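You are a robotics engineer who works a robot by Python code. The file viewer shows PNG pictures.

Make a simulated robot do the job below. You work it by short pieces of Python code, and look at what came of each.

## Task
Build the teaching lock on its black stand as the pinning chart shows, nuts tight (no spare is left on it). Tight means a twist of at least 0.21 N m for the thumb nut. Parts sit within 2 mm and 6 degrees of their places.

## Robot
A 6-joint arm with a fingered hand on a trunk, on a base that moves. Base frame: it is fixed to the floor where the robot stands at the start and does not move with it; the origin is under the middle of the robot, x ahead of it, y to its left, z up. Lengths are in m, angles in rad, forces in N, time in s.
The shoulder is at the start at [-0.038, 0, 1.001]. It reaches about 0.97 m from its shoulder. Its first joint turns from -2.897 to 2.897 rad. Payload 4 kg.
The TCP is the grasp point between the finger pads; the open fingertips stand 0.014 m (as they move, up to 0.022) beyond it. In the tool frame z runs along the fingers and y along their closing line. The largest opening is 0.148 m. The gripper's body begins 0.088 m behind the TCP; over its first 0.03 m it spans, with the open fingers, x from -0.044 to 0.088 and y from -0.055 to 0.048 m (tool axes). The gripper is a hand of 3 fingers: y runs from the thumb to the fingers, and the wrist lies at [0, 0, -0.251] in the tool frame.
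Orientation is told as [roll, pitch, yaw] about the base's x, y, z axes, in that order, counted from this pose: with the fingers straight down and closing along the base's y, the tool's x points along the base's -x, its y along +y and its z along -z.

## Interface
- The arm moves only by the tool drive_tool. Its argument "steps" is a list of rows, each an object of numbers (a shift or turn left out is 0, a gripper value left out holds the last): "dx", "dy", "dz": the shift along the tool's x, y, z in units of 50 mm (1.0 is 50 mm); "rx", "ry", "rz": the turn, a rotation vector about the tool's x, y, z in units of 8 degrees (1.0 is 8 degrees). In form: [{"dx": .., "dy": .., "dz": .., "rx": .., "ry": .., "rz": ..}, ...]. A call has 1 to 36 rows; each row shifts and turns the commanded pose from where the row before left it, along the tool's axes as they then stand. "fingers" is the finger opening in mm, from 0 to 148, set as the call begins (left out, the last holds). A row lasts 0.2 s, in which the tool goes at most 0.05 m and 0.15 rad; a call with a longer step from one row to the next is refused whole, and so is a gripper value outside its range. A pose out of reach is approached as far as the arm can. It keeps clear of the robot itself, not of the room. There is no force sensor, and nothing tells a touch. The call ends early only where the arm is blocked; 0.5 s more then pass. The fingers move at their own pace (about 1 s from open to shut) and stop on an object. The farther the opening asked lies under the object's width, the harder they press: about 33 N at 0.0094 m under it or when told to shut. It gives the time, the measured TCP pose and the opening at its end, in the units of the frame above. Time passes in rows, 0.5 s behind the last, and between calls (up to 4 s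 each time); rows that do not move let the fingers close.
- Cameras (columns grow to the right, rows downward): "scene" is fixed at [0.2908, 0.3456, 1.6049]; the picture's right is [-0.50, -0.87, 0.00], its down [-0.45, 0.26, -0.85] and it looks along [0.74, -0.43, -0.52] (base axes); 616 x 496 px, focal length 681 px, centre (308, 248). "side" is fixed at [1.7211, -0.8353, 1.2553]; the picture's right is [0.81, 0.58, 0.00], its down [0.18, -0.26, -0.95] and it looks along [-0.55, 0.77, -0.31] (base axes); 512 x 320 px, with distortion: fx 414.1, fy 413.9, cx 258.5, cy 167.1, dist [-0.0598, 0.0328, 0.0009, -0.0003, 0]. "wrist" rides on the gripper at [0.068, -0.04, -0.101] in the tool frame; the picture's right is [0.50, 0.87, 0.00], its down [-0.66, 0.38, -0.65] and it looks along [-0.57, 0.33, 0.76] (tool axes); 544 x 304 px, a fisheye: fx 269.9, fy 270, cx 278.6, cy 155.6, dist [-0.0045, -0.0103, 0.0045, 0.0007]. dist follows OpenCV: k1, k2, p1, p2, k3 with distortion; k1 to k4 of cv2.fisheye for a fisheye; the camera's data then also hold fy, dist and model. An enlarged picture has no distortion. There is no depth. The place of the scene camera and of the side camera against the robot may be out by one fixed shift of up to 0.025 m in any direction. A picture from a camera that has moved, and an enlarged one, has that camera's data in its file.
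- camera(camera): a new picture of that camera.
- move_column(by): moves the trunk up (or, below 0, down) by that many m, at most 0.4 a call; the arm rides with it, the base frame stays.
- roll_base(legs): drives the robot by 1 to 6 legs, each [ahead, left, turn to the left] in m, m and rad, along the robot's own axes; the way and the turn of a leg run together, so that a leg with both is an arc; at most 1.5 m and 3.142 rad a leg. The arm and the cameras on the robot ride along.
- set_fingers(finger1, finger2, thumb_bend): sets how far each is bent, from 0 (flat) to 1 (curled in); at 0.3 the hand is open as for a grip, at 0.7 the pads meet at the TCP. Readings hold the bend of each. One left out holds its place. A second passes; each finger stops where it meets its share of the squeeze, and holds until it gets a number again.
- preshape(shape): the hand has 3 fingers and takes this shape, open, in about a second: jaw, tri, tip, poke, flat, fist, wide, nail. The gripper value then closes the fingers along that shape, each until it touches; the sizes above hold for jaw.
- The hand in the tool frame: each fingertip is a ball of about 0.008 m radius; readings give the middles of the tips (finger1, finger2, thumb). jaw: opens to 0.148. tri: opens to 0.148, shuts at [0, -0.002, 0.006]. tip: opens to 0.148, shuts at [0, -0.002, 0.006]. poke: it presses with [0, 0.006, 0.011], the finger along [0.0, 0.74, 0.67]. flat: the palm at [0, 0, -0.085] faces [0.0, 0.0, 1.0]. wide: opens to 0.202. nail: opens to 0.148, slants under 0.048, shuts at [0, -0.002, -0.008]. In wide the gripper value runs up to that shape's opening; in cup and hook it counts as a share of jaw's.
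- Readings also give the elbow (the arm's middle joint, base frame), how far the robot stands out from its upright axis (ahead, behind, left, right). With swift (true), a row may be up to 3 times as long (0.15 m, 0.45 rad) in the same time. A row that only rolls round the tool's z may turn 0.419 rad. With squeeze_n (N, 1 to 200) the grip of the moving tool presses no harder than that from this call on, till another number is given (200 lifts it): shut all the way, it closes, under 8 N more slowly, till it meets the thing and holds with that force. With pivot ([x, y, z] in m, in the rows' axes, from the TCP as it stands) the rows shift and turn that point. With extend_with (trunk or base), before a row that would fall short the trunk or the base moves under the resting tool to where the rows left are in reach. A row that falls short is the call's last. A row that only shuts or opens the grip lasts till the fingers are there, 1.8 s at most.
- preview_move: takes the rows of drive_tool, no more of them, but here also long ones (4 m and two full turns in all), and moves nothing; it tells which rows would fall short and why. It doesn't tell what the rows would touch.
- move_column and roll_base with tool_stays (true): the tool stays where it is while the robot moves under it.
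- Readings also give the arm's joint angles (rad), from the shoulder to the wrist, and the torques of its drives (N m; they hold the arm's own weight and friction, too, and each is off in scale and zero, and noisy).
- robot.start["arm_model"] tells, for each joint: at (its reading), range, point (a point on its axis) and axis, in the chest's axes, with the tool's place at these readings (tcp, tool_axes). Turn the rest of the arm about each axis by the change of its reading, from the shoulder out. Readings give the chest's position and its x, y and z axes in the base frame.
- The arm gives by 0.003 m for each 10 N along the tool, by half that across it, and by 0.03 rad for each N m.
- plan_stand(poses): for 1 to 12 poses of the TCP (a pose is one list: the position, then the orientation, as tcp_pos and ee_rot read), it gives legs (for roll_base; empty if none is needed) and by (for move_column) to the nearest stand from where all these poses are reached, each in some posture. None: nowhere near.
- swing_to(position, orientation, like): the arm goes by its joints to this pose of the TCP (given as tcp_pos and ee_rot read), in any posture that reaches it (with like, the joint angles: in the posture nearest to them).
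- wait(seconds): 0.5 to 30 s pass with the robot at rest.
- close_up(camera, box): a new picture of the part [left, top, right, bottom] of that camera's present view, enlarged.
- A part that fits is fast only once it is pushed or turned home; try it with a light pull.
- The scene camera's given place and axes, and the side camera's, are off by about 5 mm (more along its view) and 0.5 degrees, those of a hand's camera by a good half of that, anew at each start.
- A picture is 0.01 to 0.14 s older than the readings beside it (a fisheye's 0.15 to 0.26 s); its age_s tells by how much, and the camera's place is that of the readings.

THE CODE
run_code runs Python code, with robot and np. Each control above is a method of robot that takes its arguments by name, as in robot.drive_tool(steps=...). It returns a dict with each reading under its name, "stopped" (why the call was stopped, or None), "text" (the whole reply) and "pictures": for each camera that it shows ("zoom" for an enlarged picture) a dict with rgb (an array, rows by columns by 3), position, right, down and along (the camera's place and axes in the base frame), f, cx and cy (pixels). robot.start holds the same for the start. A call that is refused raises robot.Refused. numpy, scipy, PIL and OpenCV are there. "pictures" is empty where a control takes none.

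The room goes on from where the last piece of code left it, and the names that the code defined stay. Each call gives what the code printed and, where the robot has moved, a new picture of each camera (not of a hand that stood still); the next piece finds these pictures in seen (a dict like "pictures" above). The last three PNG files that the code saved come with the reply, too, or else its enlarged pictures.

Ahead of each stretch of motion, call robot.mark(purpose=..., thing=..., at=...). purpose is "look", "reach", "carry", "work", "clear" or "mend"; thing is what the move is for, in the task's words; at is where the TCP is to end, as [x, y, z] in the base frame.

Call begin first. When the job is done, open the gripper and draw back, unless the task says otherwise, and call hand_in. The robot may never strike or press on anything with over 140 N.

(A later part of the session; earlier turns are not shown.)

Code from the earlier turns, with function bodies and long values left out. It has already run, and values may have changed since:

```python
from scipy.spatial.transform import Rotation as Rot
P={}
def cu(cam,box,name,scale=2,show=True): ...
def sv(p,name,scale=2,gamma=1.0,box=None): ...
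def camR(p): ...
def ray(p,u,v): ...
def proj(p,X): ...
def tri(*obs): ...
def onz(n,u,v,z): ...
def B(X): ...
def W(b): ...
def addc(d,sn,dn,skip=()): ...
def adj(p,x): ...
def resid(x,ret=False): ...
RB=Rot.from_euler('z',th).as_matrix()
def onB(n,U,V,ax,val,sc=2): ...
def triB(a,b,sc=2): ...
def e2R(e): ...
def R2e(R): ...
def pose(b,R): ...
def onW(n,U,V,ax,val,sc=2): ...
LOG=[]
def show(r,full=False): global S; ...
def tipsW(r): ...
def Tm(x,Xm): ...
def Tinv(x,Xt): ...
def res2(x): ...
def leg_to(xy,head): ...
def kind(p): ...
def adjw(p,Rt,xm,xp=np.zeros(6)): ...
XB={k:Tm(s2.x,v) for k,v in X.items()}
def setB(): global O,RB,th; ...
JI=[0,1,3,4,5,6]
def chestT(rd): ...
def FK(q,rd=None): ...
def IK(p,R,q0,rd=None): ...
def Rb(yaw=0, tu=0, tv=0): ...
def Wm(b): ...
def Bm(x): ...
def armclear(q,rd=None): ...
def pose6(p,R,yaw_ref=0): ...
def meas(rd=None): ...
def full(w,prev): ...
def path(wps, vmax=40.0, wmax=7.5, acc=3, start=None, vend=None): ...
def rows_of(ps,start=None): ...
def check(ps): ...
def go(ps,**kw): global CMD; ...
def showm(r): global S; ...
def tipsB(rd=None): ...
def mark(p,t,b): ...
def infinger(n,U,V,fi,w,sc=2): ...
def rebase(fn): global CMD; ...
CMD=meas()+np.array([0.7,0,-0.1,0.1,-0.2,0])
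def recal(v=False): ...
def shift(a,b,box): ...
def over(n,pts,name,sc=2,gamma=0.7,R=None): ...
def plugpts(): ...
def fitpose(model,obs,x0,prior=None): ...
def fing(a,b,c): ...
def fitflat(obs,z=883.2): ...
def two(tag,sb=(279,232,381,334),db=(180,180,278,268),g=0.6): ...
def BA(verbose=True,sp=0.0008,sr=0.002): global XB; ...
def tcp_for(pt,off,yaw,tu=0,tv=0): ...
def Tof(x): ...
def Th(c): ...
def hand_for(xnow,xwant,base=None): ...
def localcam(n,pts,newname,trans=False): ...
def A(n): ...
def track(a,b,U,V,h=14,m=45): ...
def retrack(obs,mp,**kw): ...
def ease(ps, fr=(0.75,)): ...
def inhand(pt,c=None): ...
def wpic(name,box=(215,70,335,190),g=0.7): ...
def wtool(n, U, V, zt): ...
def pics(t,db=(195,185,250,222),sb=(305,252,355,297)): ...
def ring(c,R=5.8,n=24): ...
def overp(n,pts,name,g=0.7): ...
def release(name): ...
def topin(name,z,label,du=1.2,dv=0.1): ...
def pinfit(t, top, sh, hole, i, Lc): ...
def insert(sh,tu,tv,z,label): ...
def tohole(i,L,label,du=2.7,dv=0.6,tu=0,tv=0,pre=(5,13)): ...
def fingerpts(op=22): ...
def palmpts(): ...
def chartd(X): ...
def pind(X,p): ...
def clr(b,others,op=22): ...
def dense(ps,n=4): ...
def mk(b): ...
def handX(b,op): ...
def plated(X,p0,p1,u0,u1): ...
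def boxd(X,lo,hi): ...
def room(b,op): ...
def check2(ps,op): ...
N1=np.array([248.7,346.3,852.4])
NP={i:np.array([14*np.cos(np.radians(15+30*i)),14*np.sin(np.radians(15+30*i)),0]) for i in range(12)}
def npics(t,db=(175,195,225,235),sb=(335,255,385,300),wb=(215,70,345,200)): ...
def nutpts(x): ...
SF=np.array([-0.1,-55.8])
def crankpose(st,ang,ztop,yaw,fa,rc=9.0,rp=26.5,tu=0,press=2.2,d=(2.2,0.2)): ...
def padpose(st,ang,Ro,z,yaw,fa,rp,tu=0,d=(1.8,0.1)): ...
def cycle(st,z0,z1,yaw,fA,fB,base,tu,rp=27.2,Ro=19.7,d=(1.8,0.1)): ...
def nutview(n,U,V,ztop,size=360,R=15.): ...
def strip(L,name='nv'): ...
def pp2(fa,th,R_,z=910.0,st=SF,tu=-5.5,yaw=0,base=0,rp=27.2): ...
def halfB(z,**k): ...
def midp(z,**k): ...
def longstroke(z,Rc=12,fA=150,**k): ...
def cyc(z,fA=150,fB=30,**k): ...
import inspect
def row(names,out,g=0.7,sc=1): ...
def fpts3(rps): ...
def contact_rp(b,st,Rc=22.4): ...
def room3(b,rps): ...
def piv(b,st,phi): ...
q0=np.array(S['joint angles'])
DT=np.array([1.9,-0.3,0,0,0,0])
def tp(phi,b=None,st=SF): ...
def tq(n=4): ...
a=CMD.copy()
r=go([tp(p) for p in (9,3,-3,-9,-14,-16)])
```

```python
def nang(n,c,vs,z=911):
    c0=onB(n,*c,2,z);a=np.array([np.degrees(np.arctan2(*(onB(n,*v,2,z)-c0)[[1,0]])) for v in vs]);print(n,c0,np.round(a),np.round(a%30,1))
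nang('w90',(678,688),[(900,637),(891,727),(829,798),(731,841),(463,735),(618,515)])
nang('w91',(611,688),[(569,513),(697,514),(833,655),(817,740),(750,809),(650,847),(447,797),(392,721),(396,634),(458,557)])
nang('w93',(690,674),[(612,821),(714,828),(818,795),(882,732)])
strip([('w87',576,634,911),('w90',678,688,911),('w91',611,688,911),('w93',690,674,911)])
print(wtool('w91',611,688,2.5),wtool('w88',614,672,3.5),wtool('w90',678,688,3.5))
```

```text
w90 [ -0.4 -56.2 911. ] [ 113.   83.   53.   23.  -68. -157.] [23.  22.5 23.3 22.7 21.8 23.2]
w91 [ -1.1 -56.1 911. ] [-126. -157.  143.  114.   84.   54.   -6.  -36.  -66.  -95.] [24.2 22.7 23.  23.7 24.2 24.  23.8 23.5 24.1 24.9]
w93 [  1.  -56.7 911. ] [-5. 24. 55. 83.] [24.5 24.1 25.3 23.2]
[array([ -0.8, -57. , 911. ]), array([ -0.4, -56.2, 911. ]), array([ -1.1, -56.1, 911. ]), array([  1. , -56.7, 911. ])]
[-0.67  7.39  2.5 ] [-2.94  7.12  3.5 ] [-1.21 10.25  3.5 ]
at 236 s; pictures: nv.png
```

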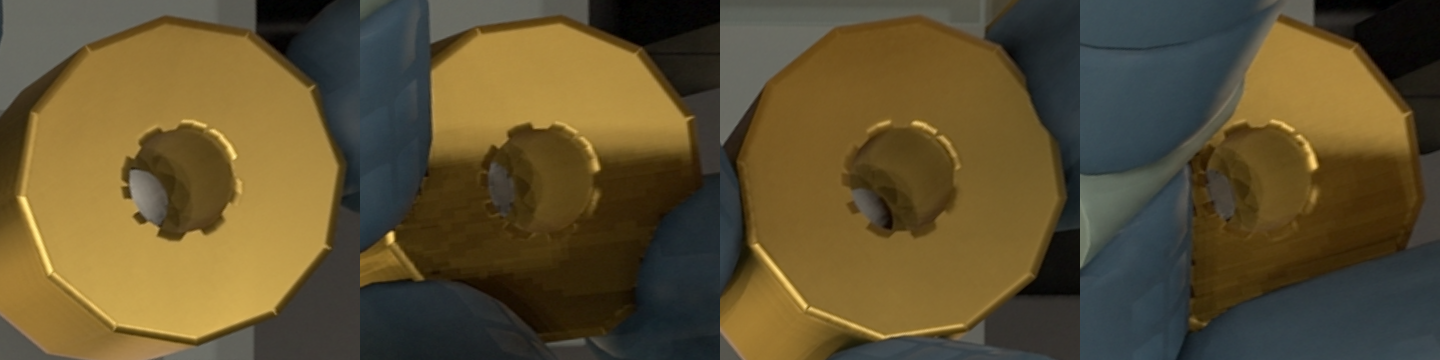

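```python
def jac(q,rd=None):
    p0,R0_,_=FK(np.array(q),rd);J=[]
    for j in JI:
        qq=np.array(q,float);qq[j]+=1e-5;p,R_,_=FK(qq,rd);J.append(np.r_[(p-p0)/1e-5,Rot.from_matrix(R_@R0_.T).as_rotvec()/1e-5])
    return np.array(J).T,p0
def wrench(q,tau,base,pt,sig=(0.4,0.5,0.3,0.1,0.1,0.03),prior=(50,50,50,0.15,0.15,5)):
    # wrench exerted by the hand on the world, about pt (B, mm), in B axes
    J,p0=jac(q);r=(np.array(pt)-meas_q(q))/1000
    Jv=RB.T@J[:3];Jw=RB.T@J[3:];Jv=Jv+np.cross(Jw.T,r).T
    Am=np.vstack([Jv,Jw]).T;d=(np.array(tau)-np.array(base))[JI];sig=np.array(sig)
    M=np.vstack([Am/sig[:,None],np.diag(1/np.array(prior))]);y=np.r_[d/sig,np.zeros(6)]
    w=np.linalg.lstsq(M,y,rcond=None)[0];C=np.linalg.inv(M.T@M);return np.round(w,3),np.round(np.sqrt(np.diag(C)),3)
def meas_q(q): return Bm(FK(np.array(q))[0])
base=[0,-11.0,-0.1,-1.55,0.03,0.0,0.01]
for nm,q,tau,n in (('s1',[-0.344,0.332,0.0,2.536,-0.127,0.208,0.731],[0.02,-12.1,-0.2,-2.97,0.03,-1.27,0.19],(-1.5,9)),('s1b',[-0.349,0.333,0.0,2.534,-0.126,0.209,0.883],[1.13,-13.0,-0.05,-3.5,0.02,-1.36,0.25],(-1.2,10.2)),('off',[-0.351,0.335,0.0,2.543,-0.143,0.202,0.754],[2.6,-9.78,-0.06,-4.17,-0.32,-2.81,-0.04],(-1,12))):
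    p,R_,_=FK(np.array(q));pt=Bm(p+R_@np.array([n[0],n[1],6])/1000)
    print(nm,np.round(Bm(p),1),np.round(pt,1),*wrench(q,tau,base,pt))
print([ (round(l['clock'],1),l['joint torques']) for l in LOG[-60:-25]])
```

```text
s1 [ -3.6 -66.8 914.4] [  0.3 -58.6 908.4] [-1.186  3.443 -2.345  0.211  0.05  -0.19 ] [1.026 0.682 1.693 0.137 0.144 0.029]
s1b [ -5.3 -66.7 914.3] [  0.  -57.9 908.3] [ 1.25   4.835 -0.111  0.216  0.089 -0.249] [1.023 0.684 1.688 0.138 0.144 0.029]
off [ -4.  -70.3 912.8] [  0.3 -59.1 906.8] [  2.887  11.088 -18.531   0.376   0.243   0.028] [1.033 0.695 1.719 0.138 0.144 0.03 ]
[(99.2, [0.13, -11.51, -0.14, -2.16, -0.06, -0.19, 0.05]), (100.0, [-0.01, -12.1, 0.02, -2.18, -0.04, -0.04, 0.01]), (102.9, [-1.78, -20.24, -0.01, -4.03, 0.0, 0.07, 0.09]), (104.0, [-1.35, -20.45, 0.0, -3.53, -0.02, 0.05, 0.04]), (107.4, [-0.21, -11.7, -0.05, -2.47, -0.13, 0.1, 0.07]), (109.0, [-0.29, -11.9, 0.04, -2.23, 0.01, -0.07, 0.05]), (109.8, [0.26, -11.81, -0.03, -2.31, -0.02, -0.04, 0.01]), (113.1, [-0.06, -19.77, -0.03, -3.54, -0.08, -0.13, -0.02]), (114.2, [-1.55, -21.85, -0.08, -3.7, -0.08, -0.01, 0.08]), (115.1, [-1.04, -21.59, -0.06, -3.72, -0.02, 0.1, 0.02]), (118.3, [-0.62, -11.36, -0.15, -2.53, -0.08, 0.03, 0.07]), (119.5, [-0.17, -11.55, -0.18, -2.09, -0.06, -0.17, 0.09]), (120.8, [-0.06, -12.17, 0.03, -2.32, -0.07, 0.02, 0.04]), (123.2, [0.29, -17.02, -0.14, -3.09, -0.15, -0.23, 0.01]), (124.3, [0.6, -16.72, 0.05, -3.02, -0.16, -0.31, -0.04]), (125.0, [-1.0, -18.64, -0.21, -3.31, -0.08, 0.04, 0.07]), (128.2, [-0.4, -12.01, 0.02, -2.29, -0.1, -0.03, 0.07]), (129.4, [-0.04, -12.25, -0.15, -1.96, -0.05, -0.07, 0.02]), (130.9, [0.17, -11.34, 0.0, -2.27, -0.09, -0.03, 0.04]), (134.1, [-0.31, -19.1, -0.03, -2.87, -0.06, 0.17, -0.01]), (135.2, [-0.64, -19.74, 0.05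, -3.37, -0.16, -0.08, 0.08]), (138.7, [-0.47, -11.36, -0.16, -2.13, -0.14, 0.1, 0.11]), (140.0, [0.28, -11.52, -0.15, -2.37, -0.04, 0.18, -0.01]), (141.4, [0.1, -11.93, -0.08, -2.35, -0.07, 0.17, 0.0]), (145.2, [0.83, -12.89, -0.22, -1.59, 0.0, -0.11, 0.03]), (146.9, [0.88, -12.69, -0.1, -2.07, -0.08, 0.06, 0.04]), (148.1, [0.81, -12.77, -0.33, -2.17, -0.06, 0.02, -0.01]), (151.8, [0.45, -12.46, -0.09, -2.72, 0.02, 0.12, 0.0]), (152.9, [0.44, -11.87, -0.07, -3.0, -0.02, 0.03, 0.01]), (154.5, [-0.15, -12.26, -0.19, -2.77, -0.05, 0.03, 0.1]), (156.0, [-0.09, -11.87, -0.16, -2.65, -0.02, 0.14, 0.03]), (160.3, [-0.13, -23.7, -0.22, -4.46, -0.04, -0.19, 0.03]), (161.4, [-0.3, -24.4, 0.03, -4.34, -0.05, -0.15, 0.03]), (163.0, [-0.28, -24.35, 0.04, -4.74, -0.06, -0.04, 0.04]), (164.1, [-0.16, -24.04, -0.27, -5.07, -0.03, 0.04, 0.05])]
at 236 s; pictures: none, as the robot has not moved
```

```python
DT=np.array([3.6,-1.8,0,0,0,0])
b0=tcp_for([SF[0]+2,SF[1]-2.5,905.7],[0,0,8.1],0,2,0)
for phi in (11,0,-14):
    bb=tp(phi);q,er=IK(Wm(bb[:3]),Rb(*bb[3:]),q0);print(np.round(bb,1),np.round(q,2),room3(bb-DT,[27,27,27]),room3(bb-DT,[22,22,20]))
mark('mend','front thumb nut',tp(11))
a=CMD.copy();w1=a.copy();w1[2]+=3.5;w1[3]=-10;w1[0]+=1.5
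w2=tp(2);w2[2]+=2;w2[1]-=1.5
r=go(ease(path([w1,w2,tp(11)],vmax=4,wmax=7,acc=2)),fingers=34,squeeze_n=200)
npics('94')
```

```text
[  6.  -59.9 913.8  11.    2.    0.4] [-0.31  0.33  0.    2.55 -0.16  0.16  0.26] {'chart': 143.9, 'body': 0.2, 'strap': 0.6, 'low': 894.4} {'chart': 147.1, 'body': 2.7, 'strap': 0.6, 'low': 895.6}
[  5.5 -60.4 913.8   0.    2.   -0. ] [-0.31  0.33  0.    2.55 -0.2   0.16  0.5 ] {'chart': 148.1, 'body': 9.3, 'strap': 3.9, 'low': 894.4} {'chart': 150.6, 'body': 11.2, 'strap': 3.9, 'low': 895.6}
[  4.8 -60.8 913.8 -14.    1.9  -0.5] [-0.32  0.33  0.    2.55 -0.25  0.17  0.8 ] {'chart': 143.7, 'body': -1.1, 'strap': -2.6, 'low': 894.4} {'chart': 147.1, 'body': 1.5, 'strap': -2.4, 'low': 895.6}
t 238.1 stop None  at [  2.9 -60.4 915.   10.8   1.9   0.3] err [-3.1 -0.4  1.2 -0.2 -0.  -0.1] open 0.034 bend [0.61, 0.6, 0.61] q [-0.325, 0.328, 0.0, 2.553, -0.192, 0.157, 0.309] tq [-0.88, -10.1, -0.12, -1.31, -0.09, -0.16, 0.02]
at 238 s; pictures: scene, wrist, side, w94.png, d_94.png, s_94.png
```

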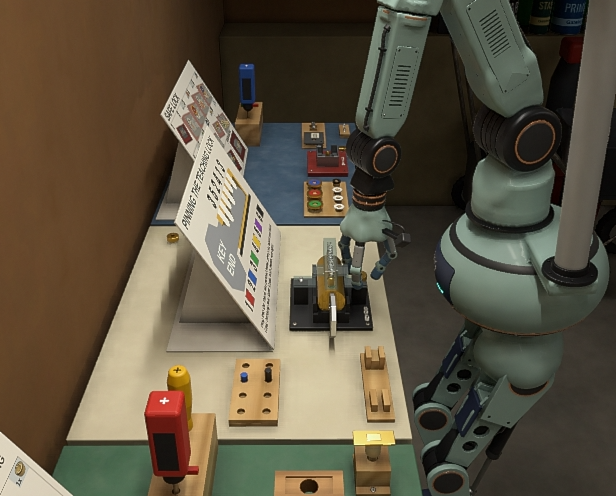

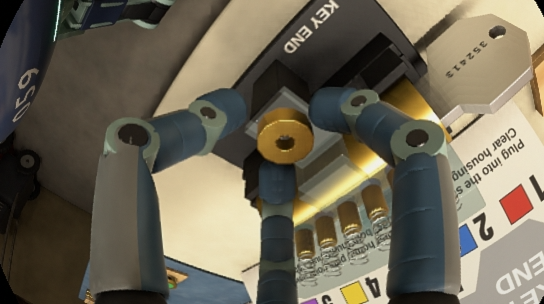

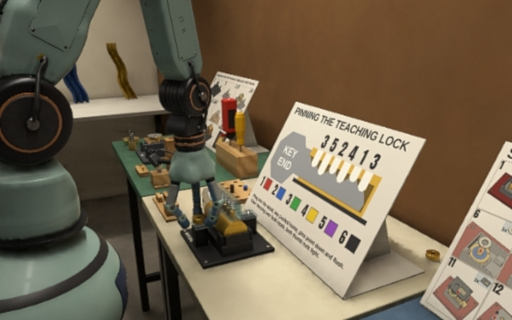

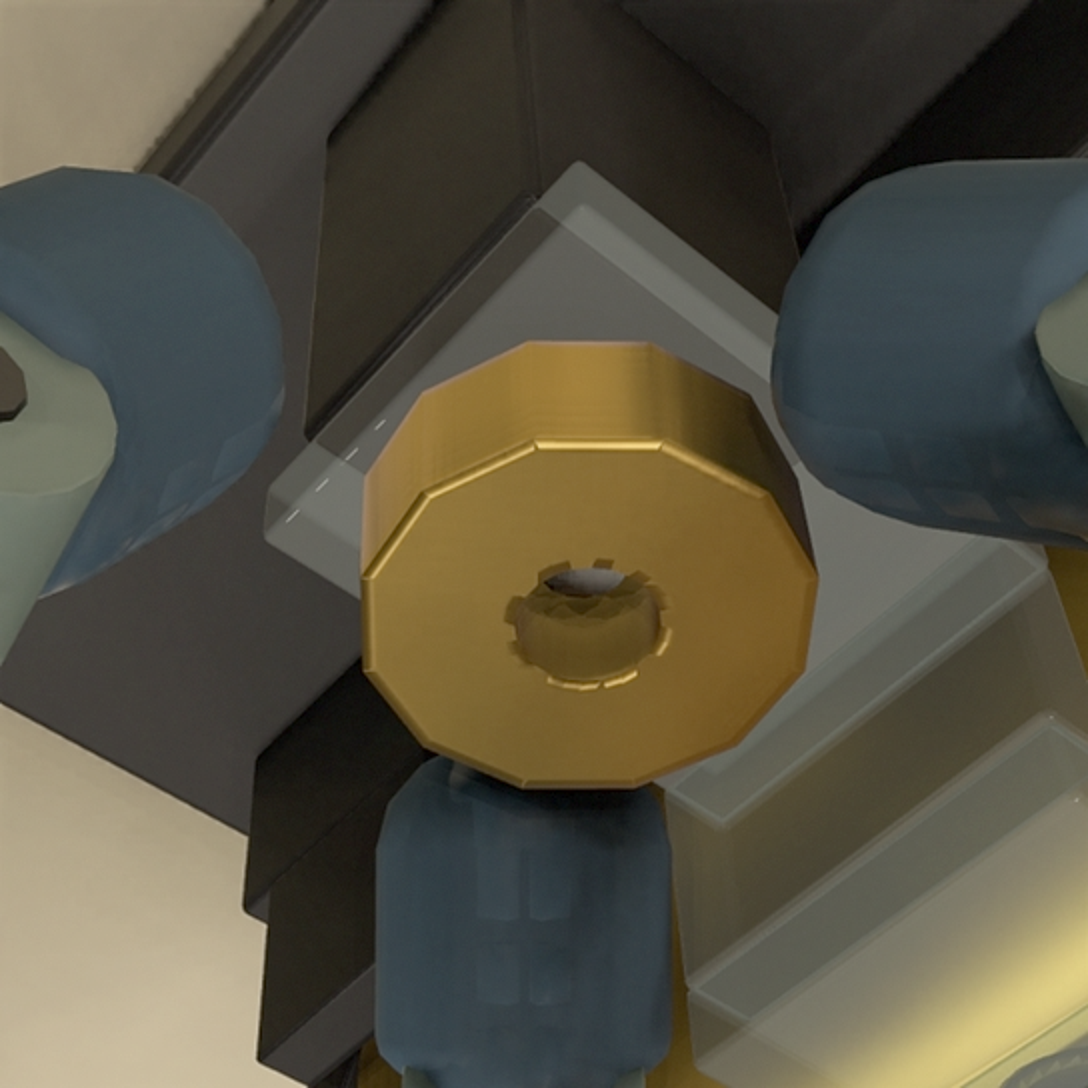

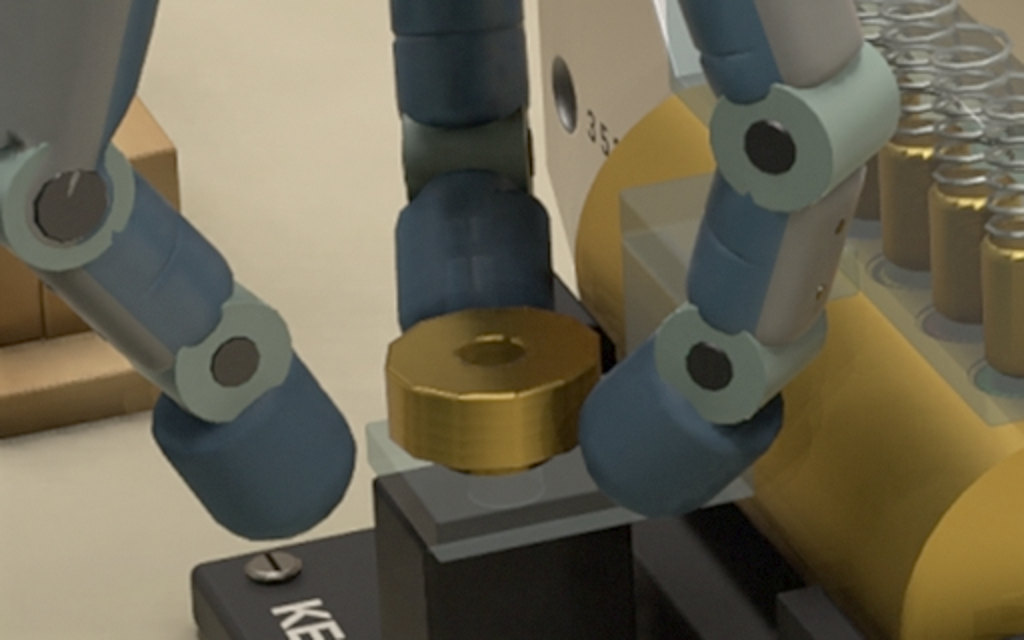

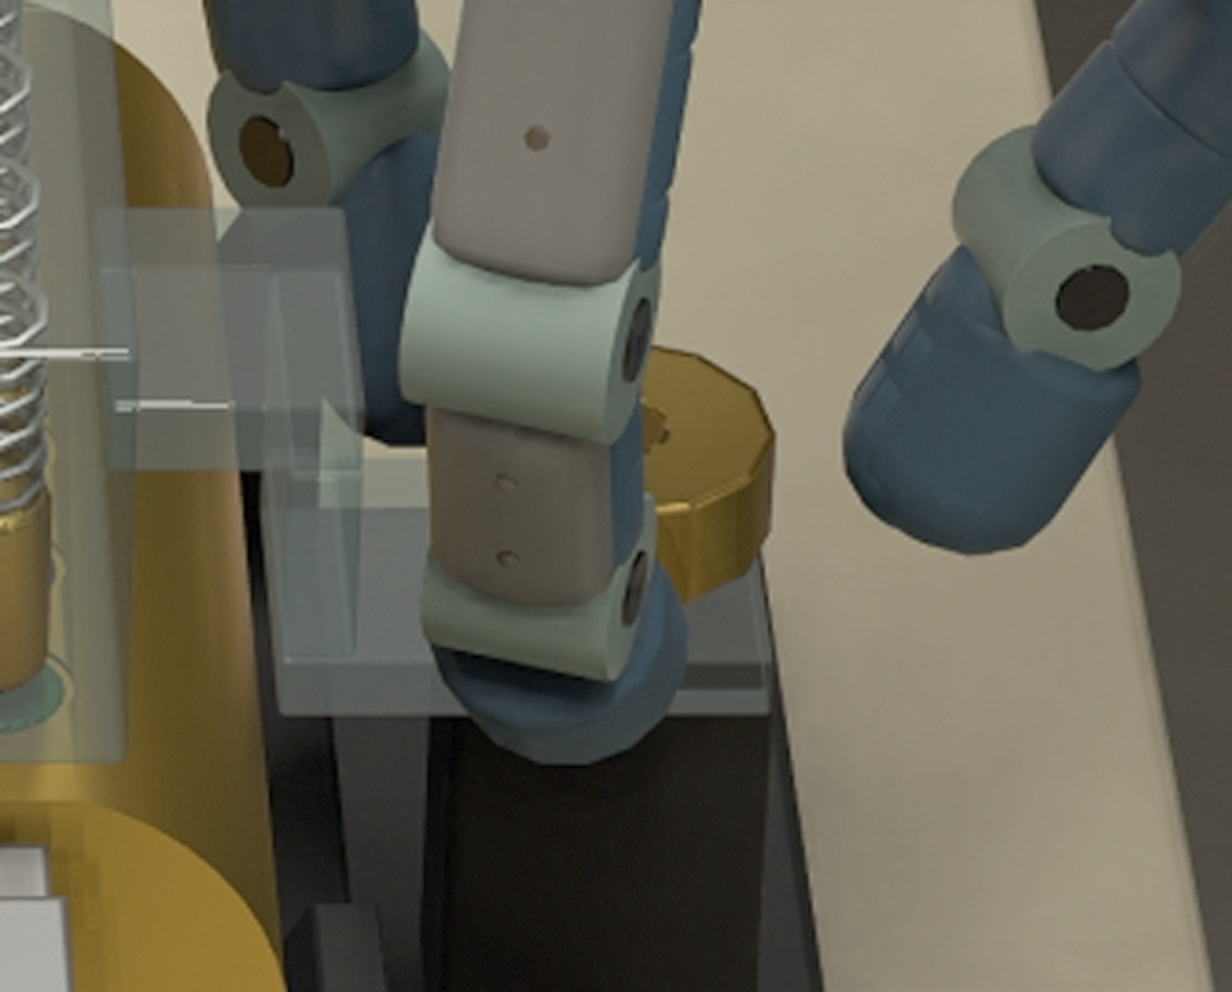

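```python
print(wtool('w94',589,626,2.8))
nang('w94',(589,626),[(533,441),(663,441),(770,492),(818,577),(806,670),(737,745),(638,787),(522,786),(424,745),(364,670),(364,577),(424,490)])
mark('work','front thumb nut',tp(-12))
r=go([CMD.copy()],fingers=0,squeeze_n=30)
print(r['fingertips'])
dz=np.array([0,0,1.,0,0,0])
r=go([tp(p)-dz*k for p,k in ((9,0.3),(3,0.6),(-3,1),(-9,1),(-12,1))])
print(r['fingertips'],tipsB())
T=tq(2)
wpic('w95',box=(215,70,345,200))
cu('scene',[315,225,395,290],'s_95b',show=False);sv(P['s_95b'],'s_95b',2,0.7)
```

```text
[4.04 4.38 2.8 ]
w94 [ -1.1 -55.9 911. ] [-125. -155.  175.  146.  115.   85.   55.   24.   -7.  -36.  -66.  -96.] [25.2 24.7 24.7 25.5 24.9 24.6 24.9 24.  23.4 23.7 23.6 23.9]
t 239.6 stop None  at [  1.  -59.8 912.   10.8   1.9   0.4] err [-5.   0.1 -1.8 -0.2 -0.1  0. ] open 0.0227 bend [0.64, 0.65, 0.66] q [-0.323, 0.332, 0.0, 2.555, -0.187, 0.152, 0.304] tq [0.62, -11.99, -0.19, -2.19, -0.02, -0.95, 0.02]
[[0.0164, 0.0098, 0.0044], [-0.0166, 0.0091, 0.004], [0.0, -0.014, 0.0046]]
t 241.1 stop None  at [  1.  -60.7 912.3 -12.    1.9  -0.2] err [-3.8  0.  -0.5 -0.  -0.   0.2] open 0.0227 bend [0.65, 0.65, 0.66] q [-0.337, 0.333, 0.0, 2.552, -0.246, 0.161, 0.775] tq [0.14, -9.87, 0.03, -0.71, 0.04, 0.8, 0.14]
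[[0.0179, 0.0033, 0.0051], [-0.0153, 0.0139, 0.0039], [0.0001, -0.0127, 0.0035]] [[-15.8 -53.6 907.4]
 [ 18.9 -50.2 908.8]
 [ -1.7 -73.  908.4]]
J7 [0.24 0.41] mean [ 1.14 -9.57 -0.12 -0.5   0.14  1.19  0.32]
at 242 s; pictures: scene, wrist, side, w95.png, s_95b.png
```

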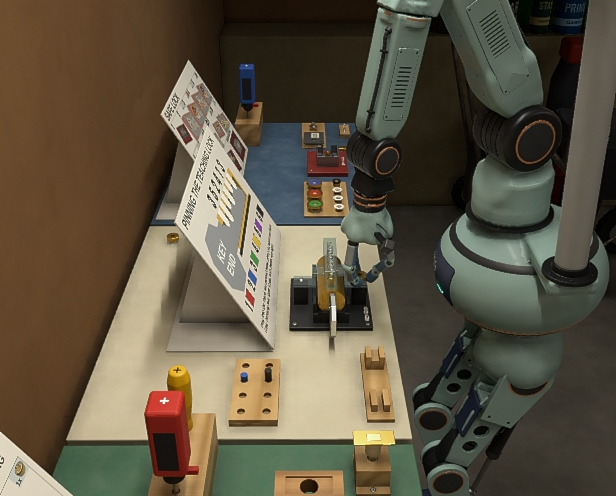

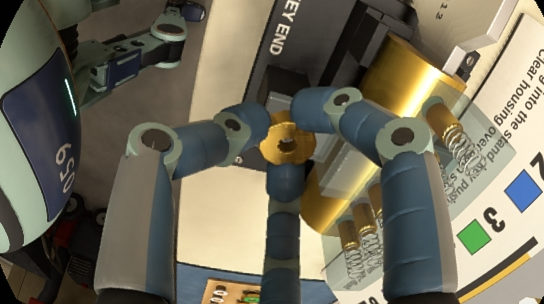

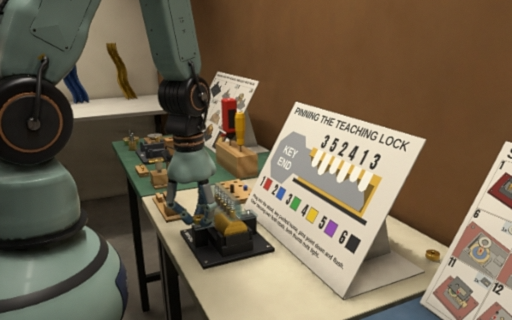

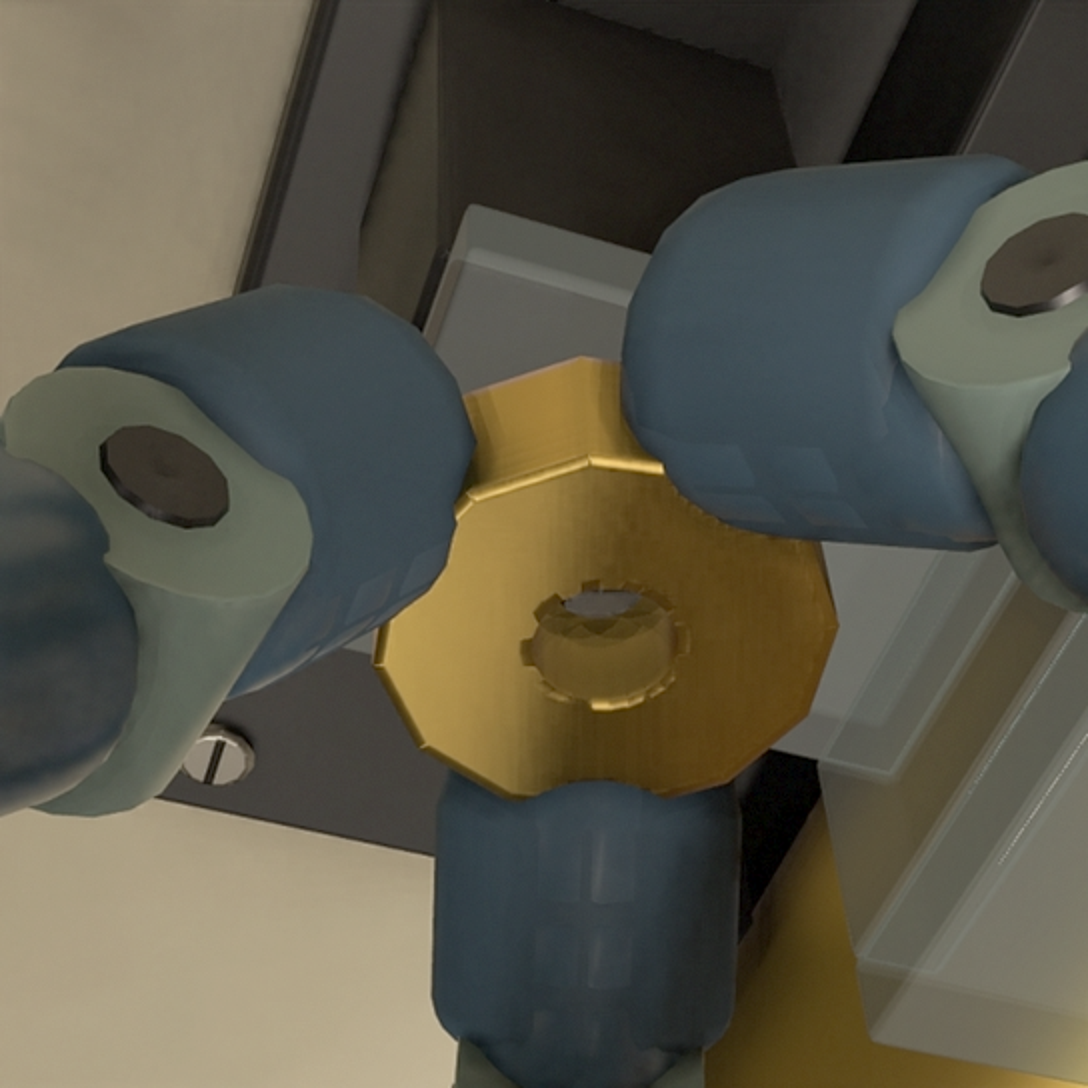

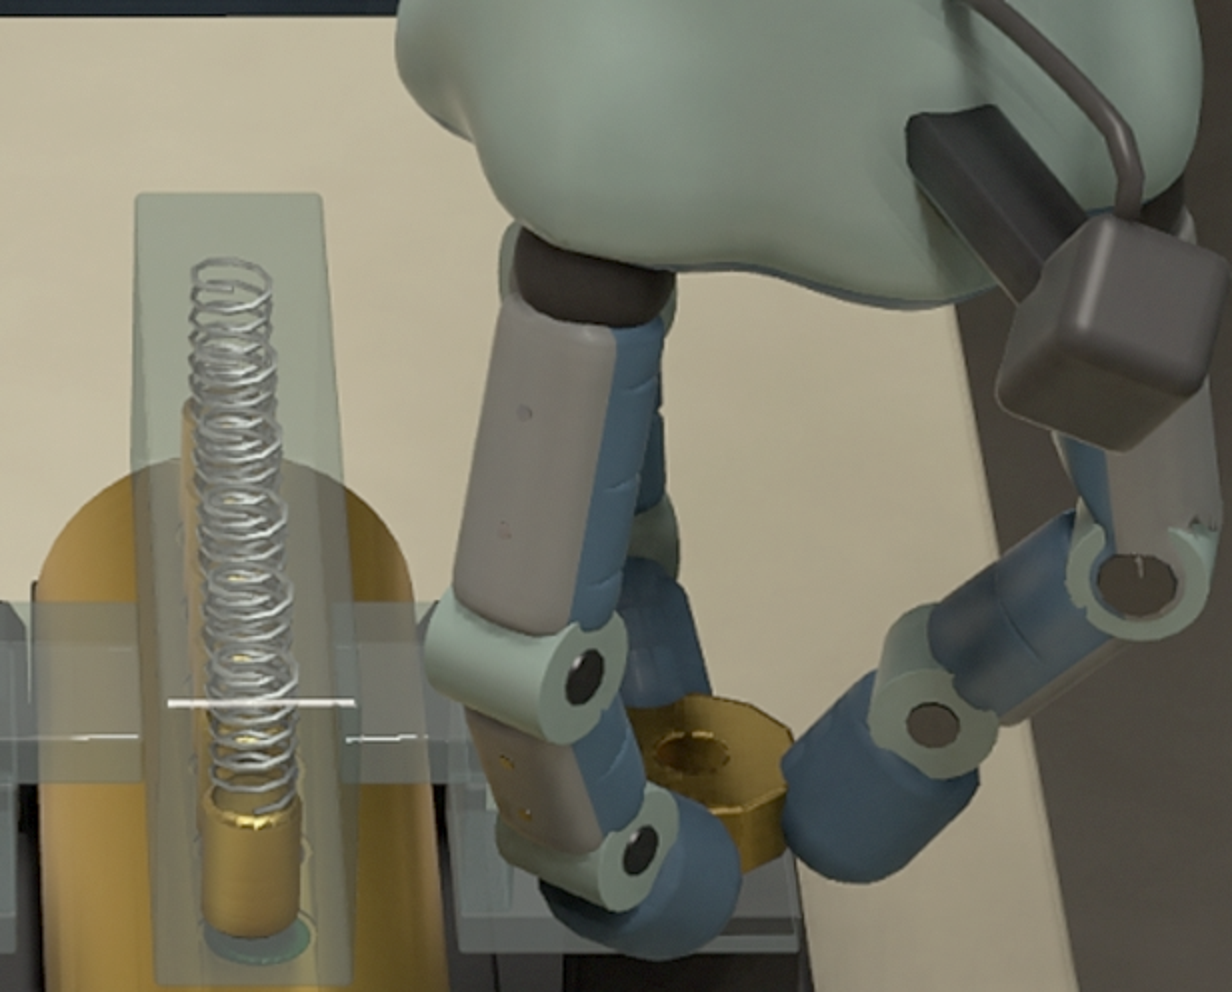

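```python
nang('w95',(604,646),[(590,458),(470,495),(375,662),(422,747),(837,624),(808,712),(730,783)])
T=tq(3);print(T)
r=robot.wait(seconds=0.5);showm(r);print(r['fingertips'])
wpic('w96',box=(215,70,345,200))
```

```text
w95 [  0.8 -55.3 911. ] [-157. -127.  -68.  -36.  114.   85.   54.] [23.2 23.3 22.5 23.9 24.  24.7 24.4]
J7 [0.49 0.64 0.61] mean [ 2.31 -9.64 -0.18 -0.26  0.12  1.56  0.58]
[[ 1.74 -9.62 -0.1  -0.4   0.12  1.39  0.49]
 [ 2.39 -9.6  -0.29 -0.22  0.1   1.6   0.64]
 [ 2.79 -9.71 -0.14 -0.16  0.14  1.68  0.61]]
t 244.2 stop None  at [ -1.  -61.  912.6 -11.2   1.9  -0.4] err [-5.9 -0.2 -0.2  0.8 -0.   0. ] open 0.0229 bend [0.65, 0.64, 0.66] q [-0.34, 0.335, 0.0, 2.55, -0.25, 0.162, 0.768] tq [3.24, -9.46, 0.01, -0.09, 0.12, 2.11, 0.66]
[[0.0163, 0.0084, 0.0045], [-0.0184, 0.0111, 0.0036], [-0.0003, -0.0128, 0.0045]]
at 244 s; pictures: scene, wrist, side, w96.png
```

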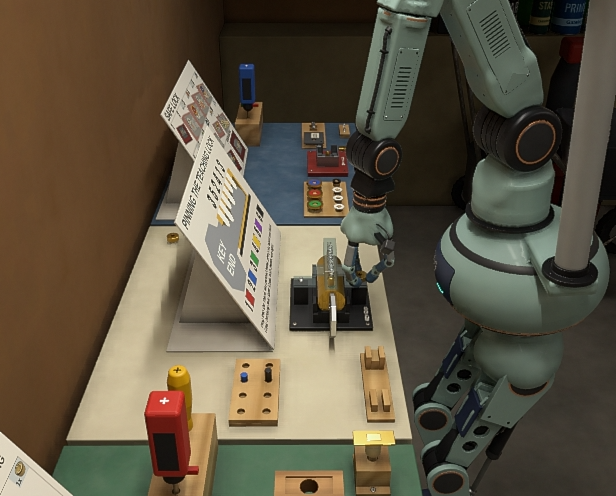

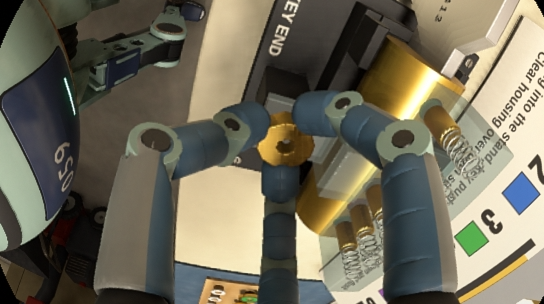

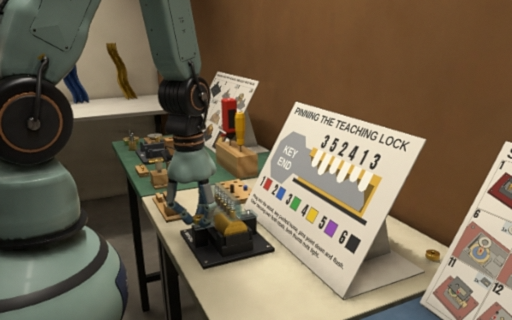

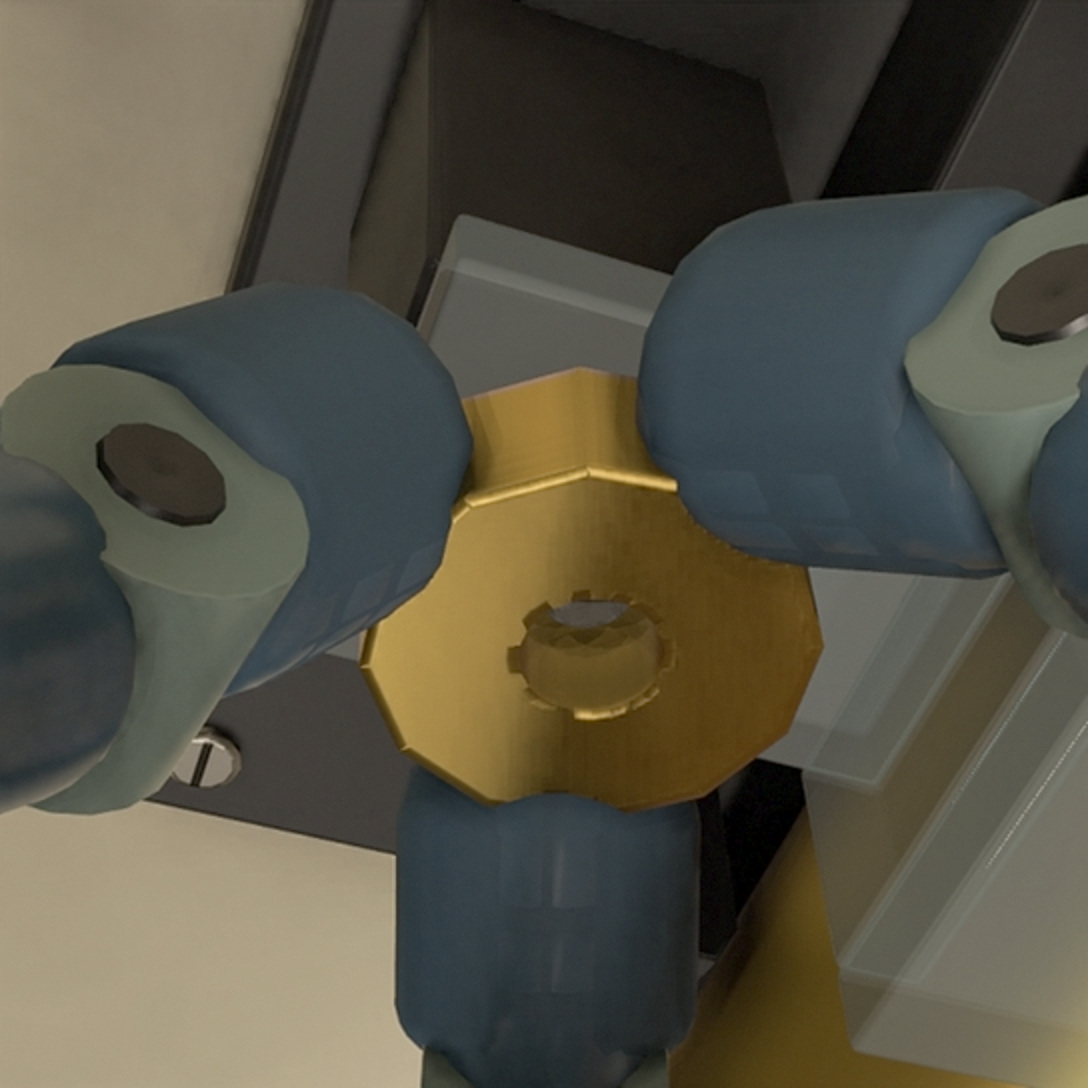

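```python
nang('w96',(589,656),[(587,468),(468,503),(361,665),(405,750),(822,645),(791,731),(711,794)])
cu('scene',[157,225,189,251],'s_n1',show=False);sv(P['s_n1'],'s_n1',2,0.7)
cu('side',[417,245,449,265],'d_n1',show=False);sv(P['d_n1'],'d_n1',2,0.7)
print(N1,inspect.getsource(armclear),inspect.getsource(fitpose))
print(type(NP), np.shape(NP))
```

```text
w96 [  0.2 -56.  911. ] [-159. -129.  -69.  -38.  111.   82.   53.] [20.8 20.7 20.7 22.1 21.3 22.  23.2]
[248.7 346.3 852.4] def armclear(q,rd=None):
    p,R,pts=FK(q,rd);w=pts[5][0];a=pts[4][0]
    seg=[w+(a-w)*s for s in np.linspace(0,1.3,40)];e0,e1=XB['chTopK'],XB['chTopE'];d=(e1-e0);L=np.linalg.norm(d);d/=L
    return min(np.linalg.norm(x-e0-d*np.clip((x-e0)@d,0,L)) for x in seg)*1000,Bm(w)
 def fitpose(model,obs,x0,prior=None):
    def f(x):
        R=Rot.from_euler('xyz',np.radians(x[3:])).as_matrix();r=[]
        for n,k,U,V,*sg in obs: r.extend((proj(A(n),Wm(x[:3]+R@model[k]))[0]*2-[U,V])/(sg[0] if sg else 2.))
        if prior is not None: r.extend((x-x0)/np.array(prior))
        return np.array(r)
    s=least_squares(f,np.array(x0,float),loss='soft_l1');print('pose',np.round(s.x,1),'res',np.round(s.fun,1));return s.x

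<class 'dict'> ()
at 244 s; pictures: s_n1.png, d_n1.png
```

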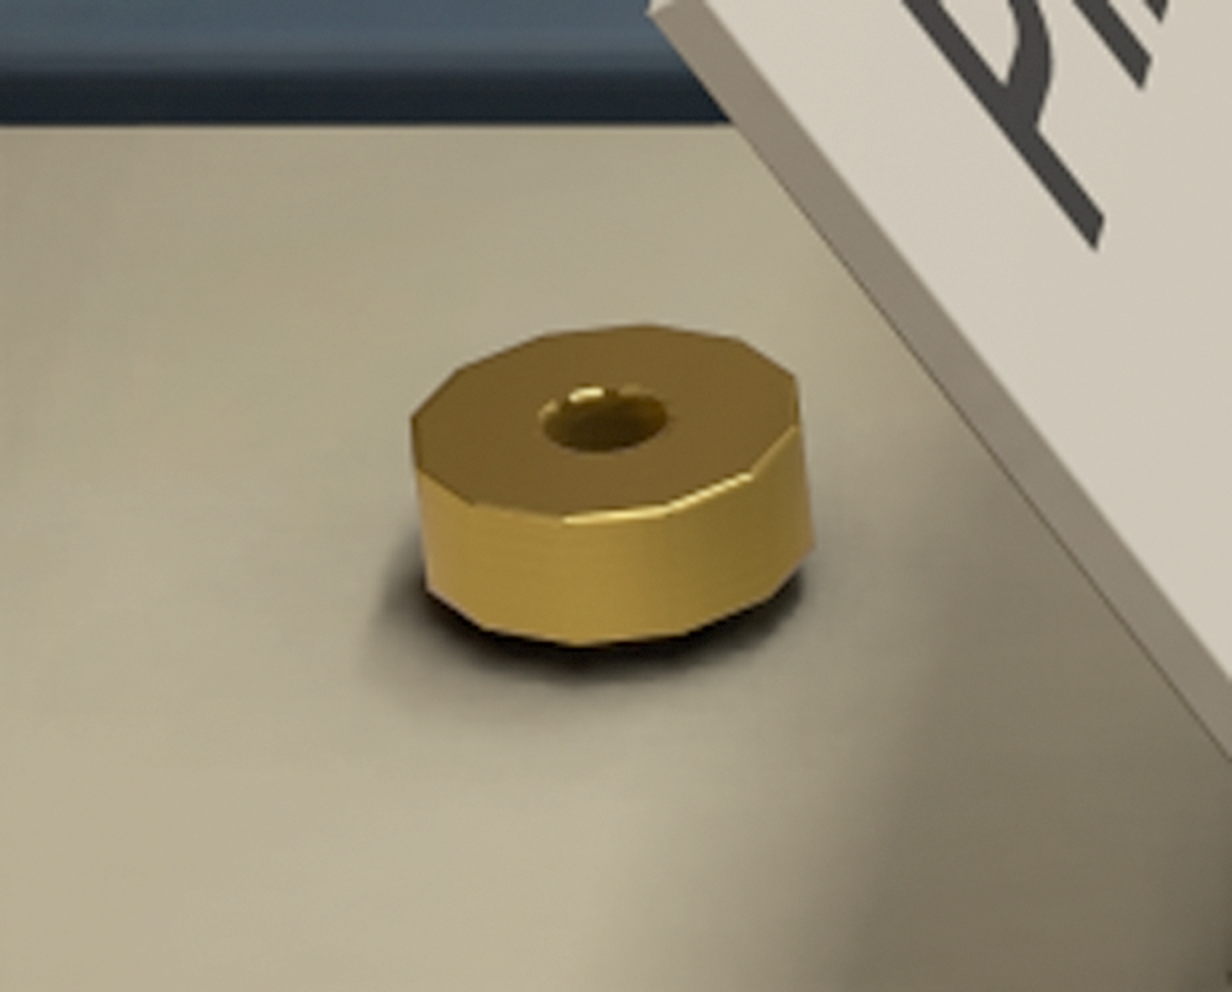

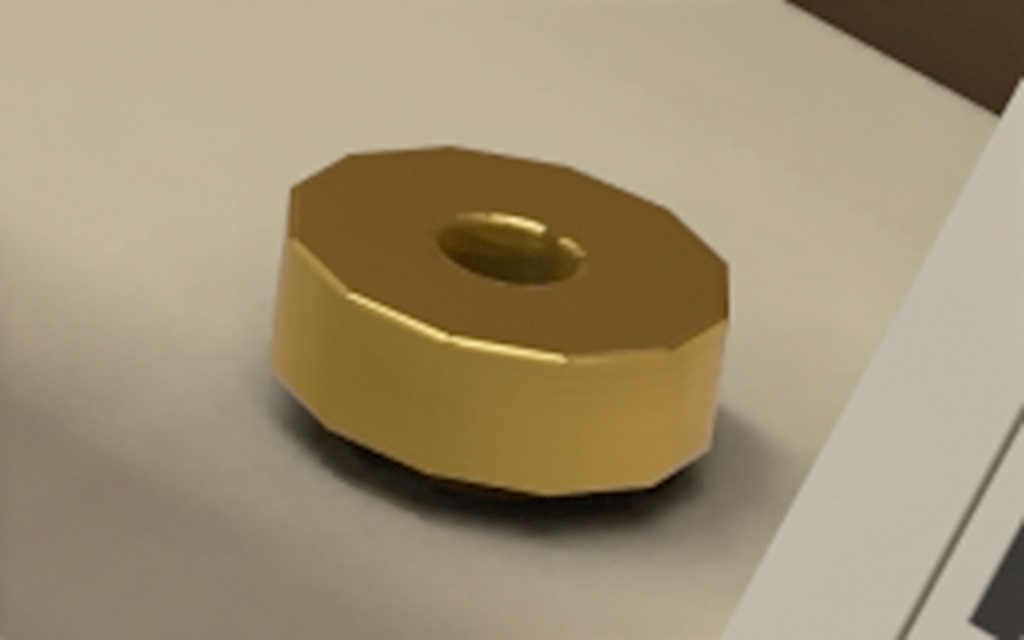

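```python
print(triB(('s_n1',606,421),('d_n1',510,251)))
nang('s_n1',(606,421),[(646,323),(738,337),(795,377),(800,428),(752,477),(668,511),(565,522),(474,504),(417,467),(411,415),(460,368),(545,334)],z=852.3)
nang('d_n1',(510,251),[(450,146),(566,165),(668,208),(728,265),(727,320),(672,350),(567,360),(447,338),(347,293),(288,238),(291,188),(348,155)],z=852.3)
for l in LOG[-40:]:
    if 158<l['clock']<166: print(l['clock'],np.round(pose6(np.array(l['tcp_pos']),e2R(l['ee_rot'])),1),l['joint angles'],l['opening'])
print(XB.keys()); print(Bm(XB['chTopK']),Bm(XB['chTopE']))
```

```text
(array([249. , 346.5, 851.8]), np.float64(0.22))
s_n1 [247.8 346.1 852.3] [  -2.  -32.  -64.  -95. -124. -153.  178.  148.  118.   87.   57.   27.] [27.5 27.9 26.2 25.4 25.5 26.9 27.6 27.8 27.7 26.7 27.2 27.3]
d_n1 [249.4 346.1 852.3] [ 148.  117.   88.   56.   24.   -2.  -33.  -63.  -93. -123. -152.  179.] [28.  27.5 27.5 26.  24.2 27.9 26.8 26.6 26.7 26.9 27.7 28.8]
160.3 [-42.2 359.6 871.6  -4.1   1.7   0.1] [-0.202, 1.23, 0.0, 0.686, -0.023, 1.124, 0.269] 0.047
161.4 [-42.1 359.5 857.   -4.1   0.3   0.1] [-0.201, 1.292, 0.0, 0.604, -0.016, 1.168, 0.264] 0.047
163.0 [-42.1 359.6 857.   -4.1   0.5   0.1] [-0.201, 1.29, 0.0, 0.606, -0.017, 1.168, 0.264] 0.0239
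164.1 [-41.8 359.  867.9  -4.1  -0.1   0. ] [-0.201, 1.281, 0.0, 0.588, -0.014, 1.201, 0.262] 0.0239
dict_keys(['studF', 'studB', 'scrKF', 'postF_KF', 'postF_EF', 'postF_EB', 'postB_EB', 'postB_EF', 'postB_KF', 'wallTopF', 'wallTopB', 'lipB', 'top_KF', 'top_EF', 'top_EB', 'top_KB', 'bot_KF', 'bot_EF', 'bot_EB', 'h1', 'h2', 'h3', 'h4', 'nut1', 'yellow', 'greenF', 'black', 'red', 'blueK', 'purple', 'blue2', 'trayKF', 'trayEF', 'bowtopK_F', 'bowtopK_B', 'bowtopE_F', 'bowtopE_B', 'shF', 'shB', 'holdKF', 'holdEB', 'holdEF', 'blkEF', 'chTopK', 'chTopE', 'nut2', 'sd', 'chbKB', 'greenB', 'h5', 'h6', 'scrEB', 'scrEF', 'scrKB', 'g1', 'g2', 'g3', 'g4', 'g5', 'g6', 'pk5B', 'pk5F', 'rearBF', 'rearTB', 'rearTF', 'tipTopB', 'tipTopF'])
[-138.9906  253.6401 1103.1548] [ 279.6554  252.3183 1103.5022]
at 244 s; pictures: none, as the robot has not moved
```

```python
N1=np.array([249.0,346.4,852.2])
check2([[-40,360.8,857.3,-4,0,0],[-41,361,1000,-4,2.5,0],[-40,349,1105,-3,6,0],[-35,295,1153,-2,7,0]],46)
print()
for yaw in (12,42,-18):
  for tu in (0,-2,-3.5):
    check2([np.array([N1[0]+2.3,N1[1]+0.8,857.3,yaw,tu,0])],46)
print()
check2([np.array([N1[0]+2.3,N1[1]+0.8,857.3,42,tu,tv]) for tu,tv in ((0,-2),(0,2),(-2,2),(-2,-2))],46)
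print(Bm(np.array(S['chest position'])), Bm(FK(np.array(S['joint angles']))[2][1][0]))
```

```text
[-40.  360.8 857.3  -4.    0.    0. ] [-0.19  1.31  0.57 -0.01  1.2   0.26]  44 {'chart': 98.9, 'brace': 19.6, 'wall': 17.3, 'body': 278.0, 'strap': 257.9}
[ -41.   361.  1000.    -4.     2.5    0. ] [-0.2   1.06  0.67 -0.02  1.3   0.26]  165 {'chart': 42.8, 'brace': 55.7, 'wall': 21.1, 'body': 287.4, 'strap': 280.8}
[ -40  349 1105   -3    6    0] [-0.21  0.87  0.74 -0.04  1.36  0.25]  257 {'chart': 34.8, 'brace': 106.4, 'wall': 38.7, 'body': 317.4, 'strap': 322.3}
[ -35  295 1153   -2    7    0] [-0.22  0.62  1.07 -0.04  1.26  0.25]  299 {'chart': 25.8, 'brace': 128.3, 'wall': 94.4, 'body': 301.0, 'strap': 307.8}

[251.3 347.2 857.3  12.    0.    0. ] [ 0.22  1.27  0.65  0.02  1.15 -0.45]  44 {'chart': 77.4, 'brace': 14.7, 'wall': 29.1, 'body': 283.5, 'strap': 289.5}
[251.3 347.2 857.3  12.   -2.    0. ] [ 0.22  1.33  0.52  0.01  1.25 -0.44]  41 {'chart': 79.7, 'brace': 18.9, 'wall': 26.8, 'body': 287.0, 'strap': 292.9}
[251.3 347.2 857.3  12.   -3.5   0. ] [ 0.21  1.4   0.38  0.    1.35 -0.44]  35 {'chart': 81.5, 'brace': 22.0, 'wall': 23.9, 'body': 289.7, 'strap': 295.5}
[251.3 347.2 857.3  42.    0.    0. ] [ 0.22  1.27  0.65  0.02  1.15 -0.97]  44 {'chart': 56.1, 'brace': 7.2, 'wall': 12.1, 'body': 280.8, 'strap': 294.0}
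[251.3 347.2 857.3  42.   -2.    0. ] [ 0.22  1.33  0.53  0.01  1.25 -0.97]  41 {'chart': 58.0, 'brace': 9.3, 'wall': 10.7, 'body': 284.1, 'strap': 297.2}
[251.3 347.2 857.3  42.   -3.5   0. ] [ 0.21  1.4   0.38  0.    1.35 -0.96]  35 {'chart': 59.5, 'brace': 11.2, 'wall': 9.7, 'body': 286.7, 'strap': 299.6}
[251.3 347.2 857.3 -18.    0.    0. ] [0.22 1.27 0.65 0.02 1.15 0.07]  44 {'chart': 87.0, 'brace': 27.2, 'wall': 24.6, 'body': 313.3, 'strap': 313.5}
[251.3 347.2 857.3 -18.   -2.    0. ] [0.22 1.33 0.52 0.01 1.25 0.08]  41 {'chart': 91.2, 'brace': 28.2, 'wall': 23.2, 'body': 316.9, 'strap': 317.0}
[251.3 347.2 857.3 -18.   -3.5   0. ] [0.21 1.4  0.38 0.   1.35 0.09]  35 {'chart': 94.4, 'brace': 29.1, 'wall': 22.2, 'body': 318.8, 'strap': 319.5}

[251.3 347.2 857.3  42.    0.   -2. ] [ 0.21  1.26  0.67 -0.02  1.13 -0.94]  45 {'chart': 56.6, 'brace': 3.7, 'wall': 12.1, 'body': 278.7, 'strap': 291.3}
[251.3 347.2 857.3  42.    0.    2. ] [ 0.23  1.28  0.62  0.06  1.17 -1.  ]  42 {'chart': 55.7, 'brace': 10.8, 'wall': 12.1, 'body': 282.9, 'strap': 296.6}
[251.3 347.2 857.3  42.   -2.    2. ] [ 0.23  1.35  0.49  0.04  1.28 -0.99]  39 {'chart': 57.6, 'brace': 12.8, 'wall': 10.7, 'body': 286.3, 'strap': 299.9}
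[251.3 347.2 857.3  42.   -2.   -2. ] [ 0.2   1.31  0.56 -0.03  1.23 -0.94]  42 {'chart': 58.5, 'brace': 5.9, 'wall': 10.7, 'body': 282.0, 'strap': 294.5}
[  87.6866 -367.6327 1167.9   ] [  88.1125 -337.7184 1165.6746]
at 244 s; pictures: none, as the robot has not moved
```

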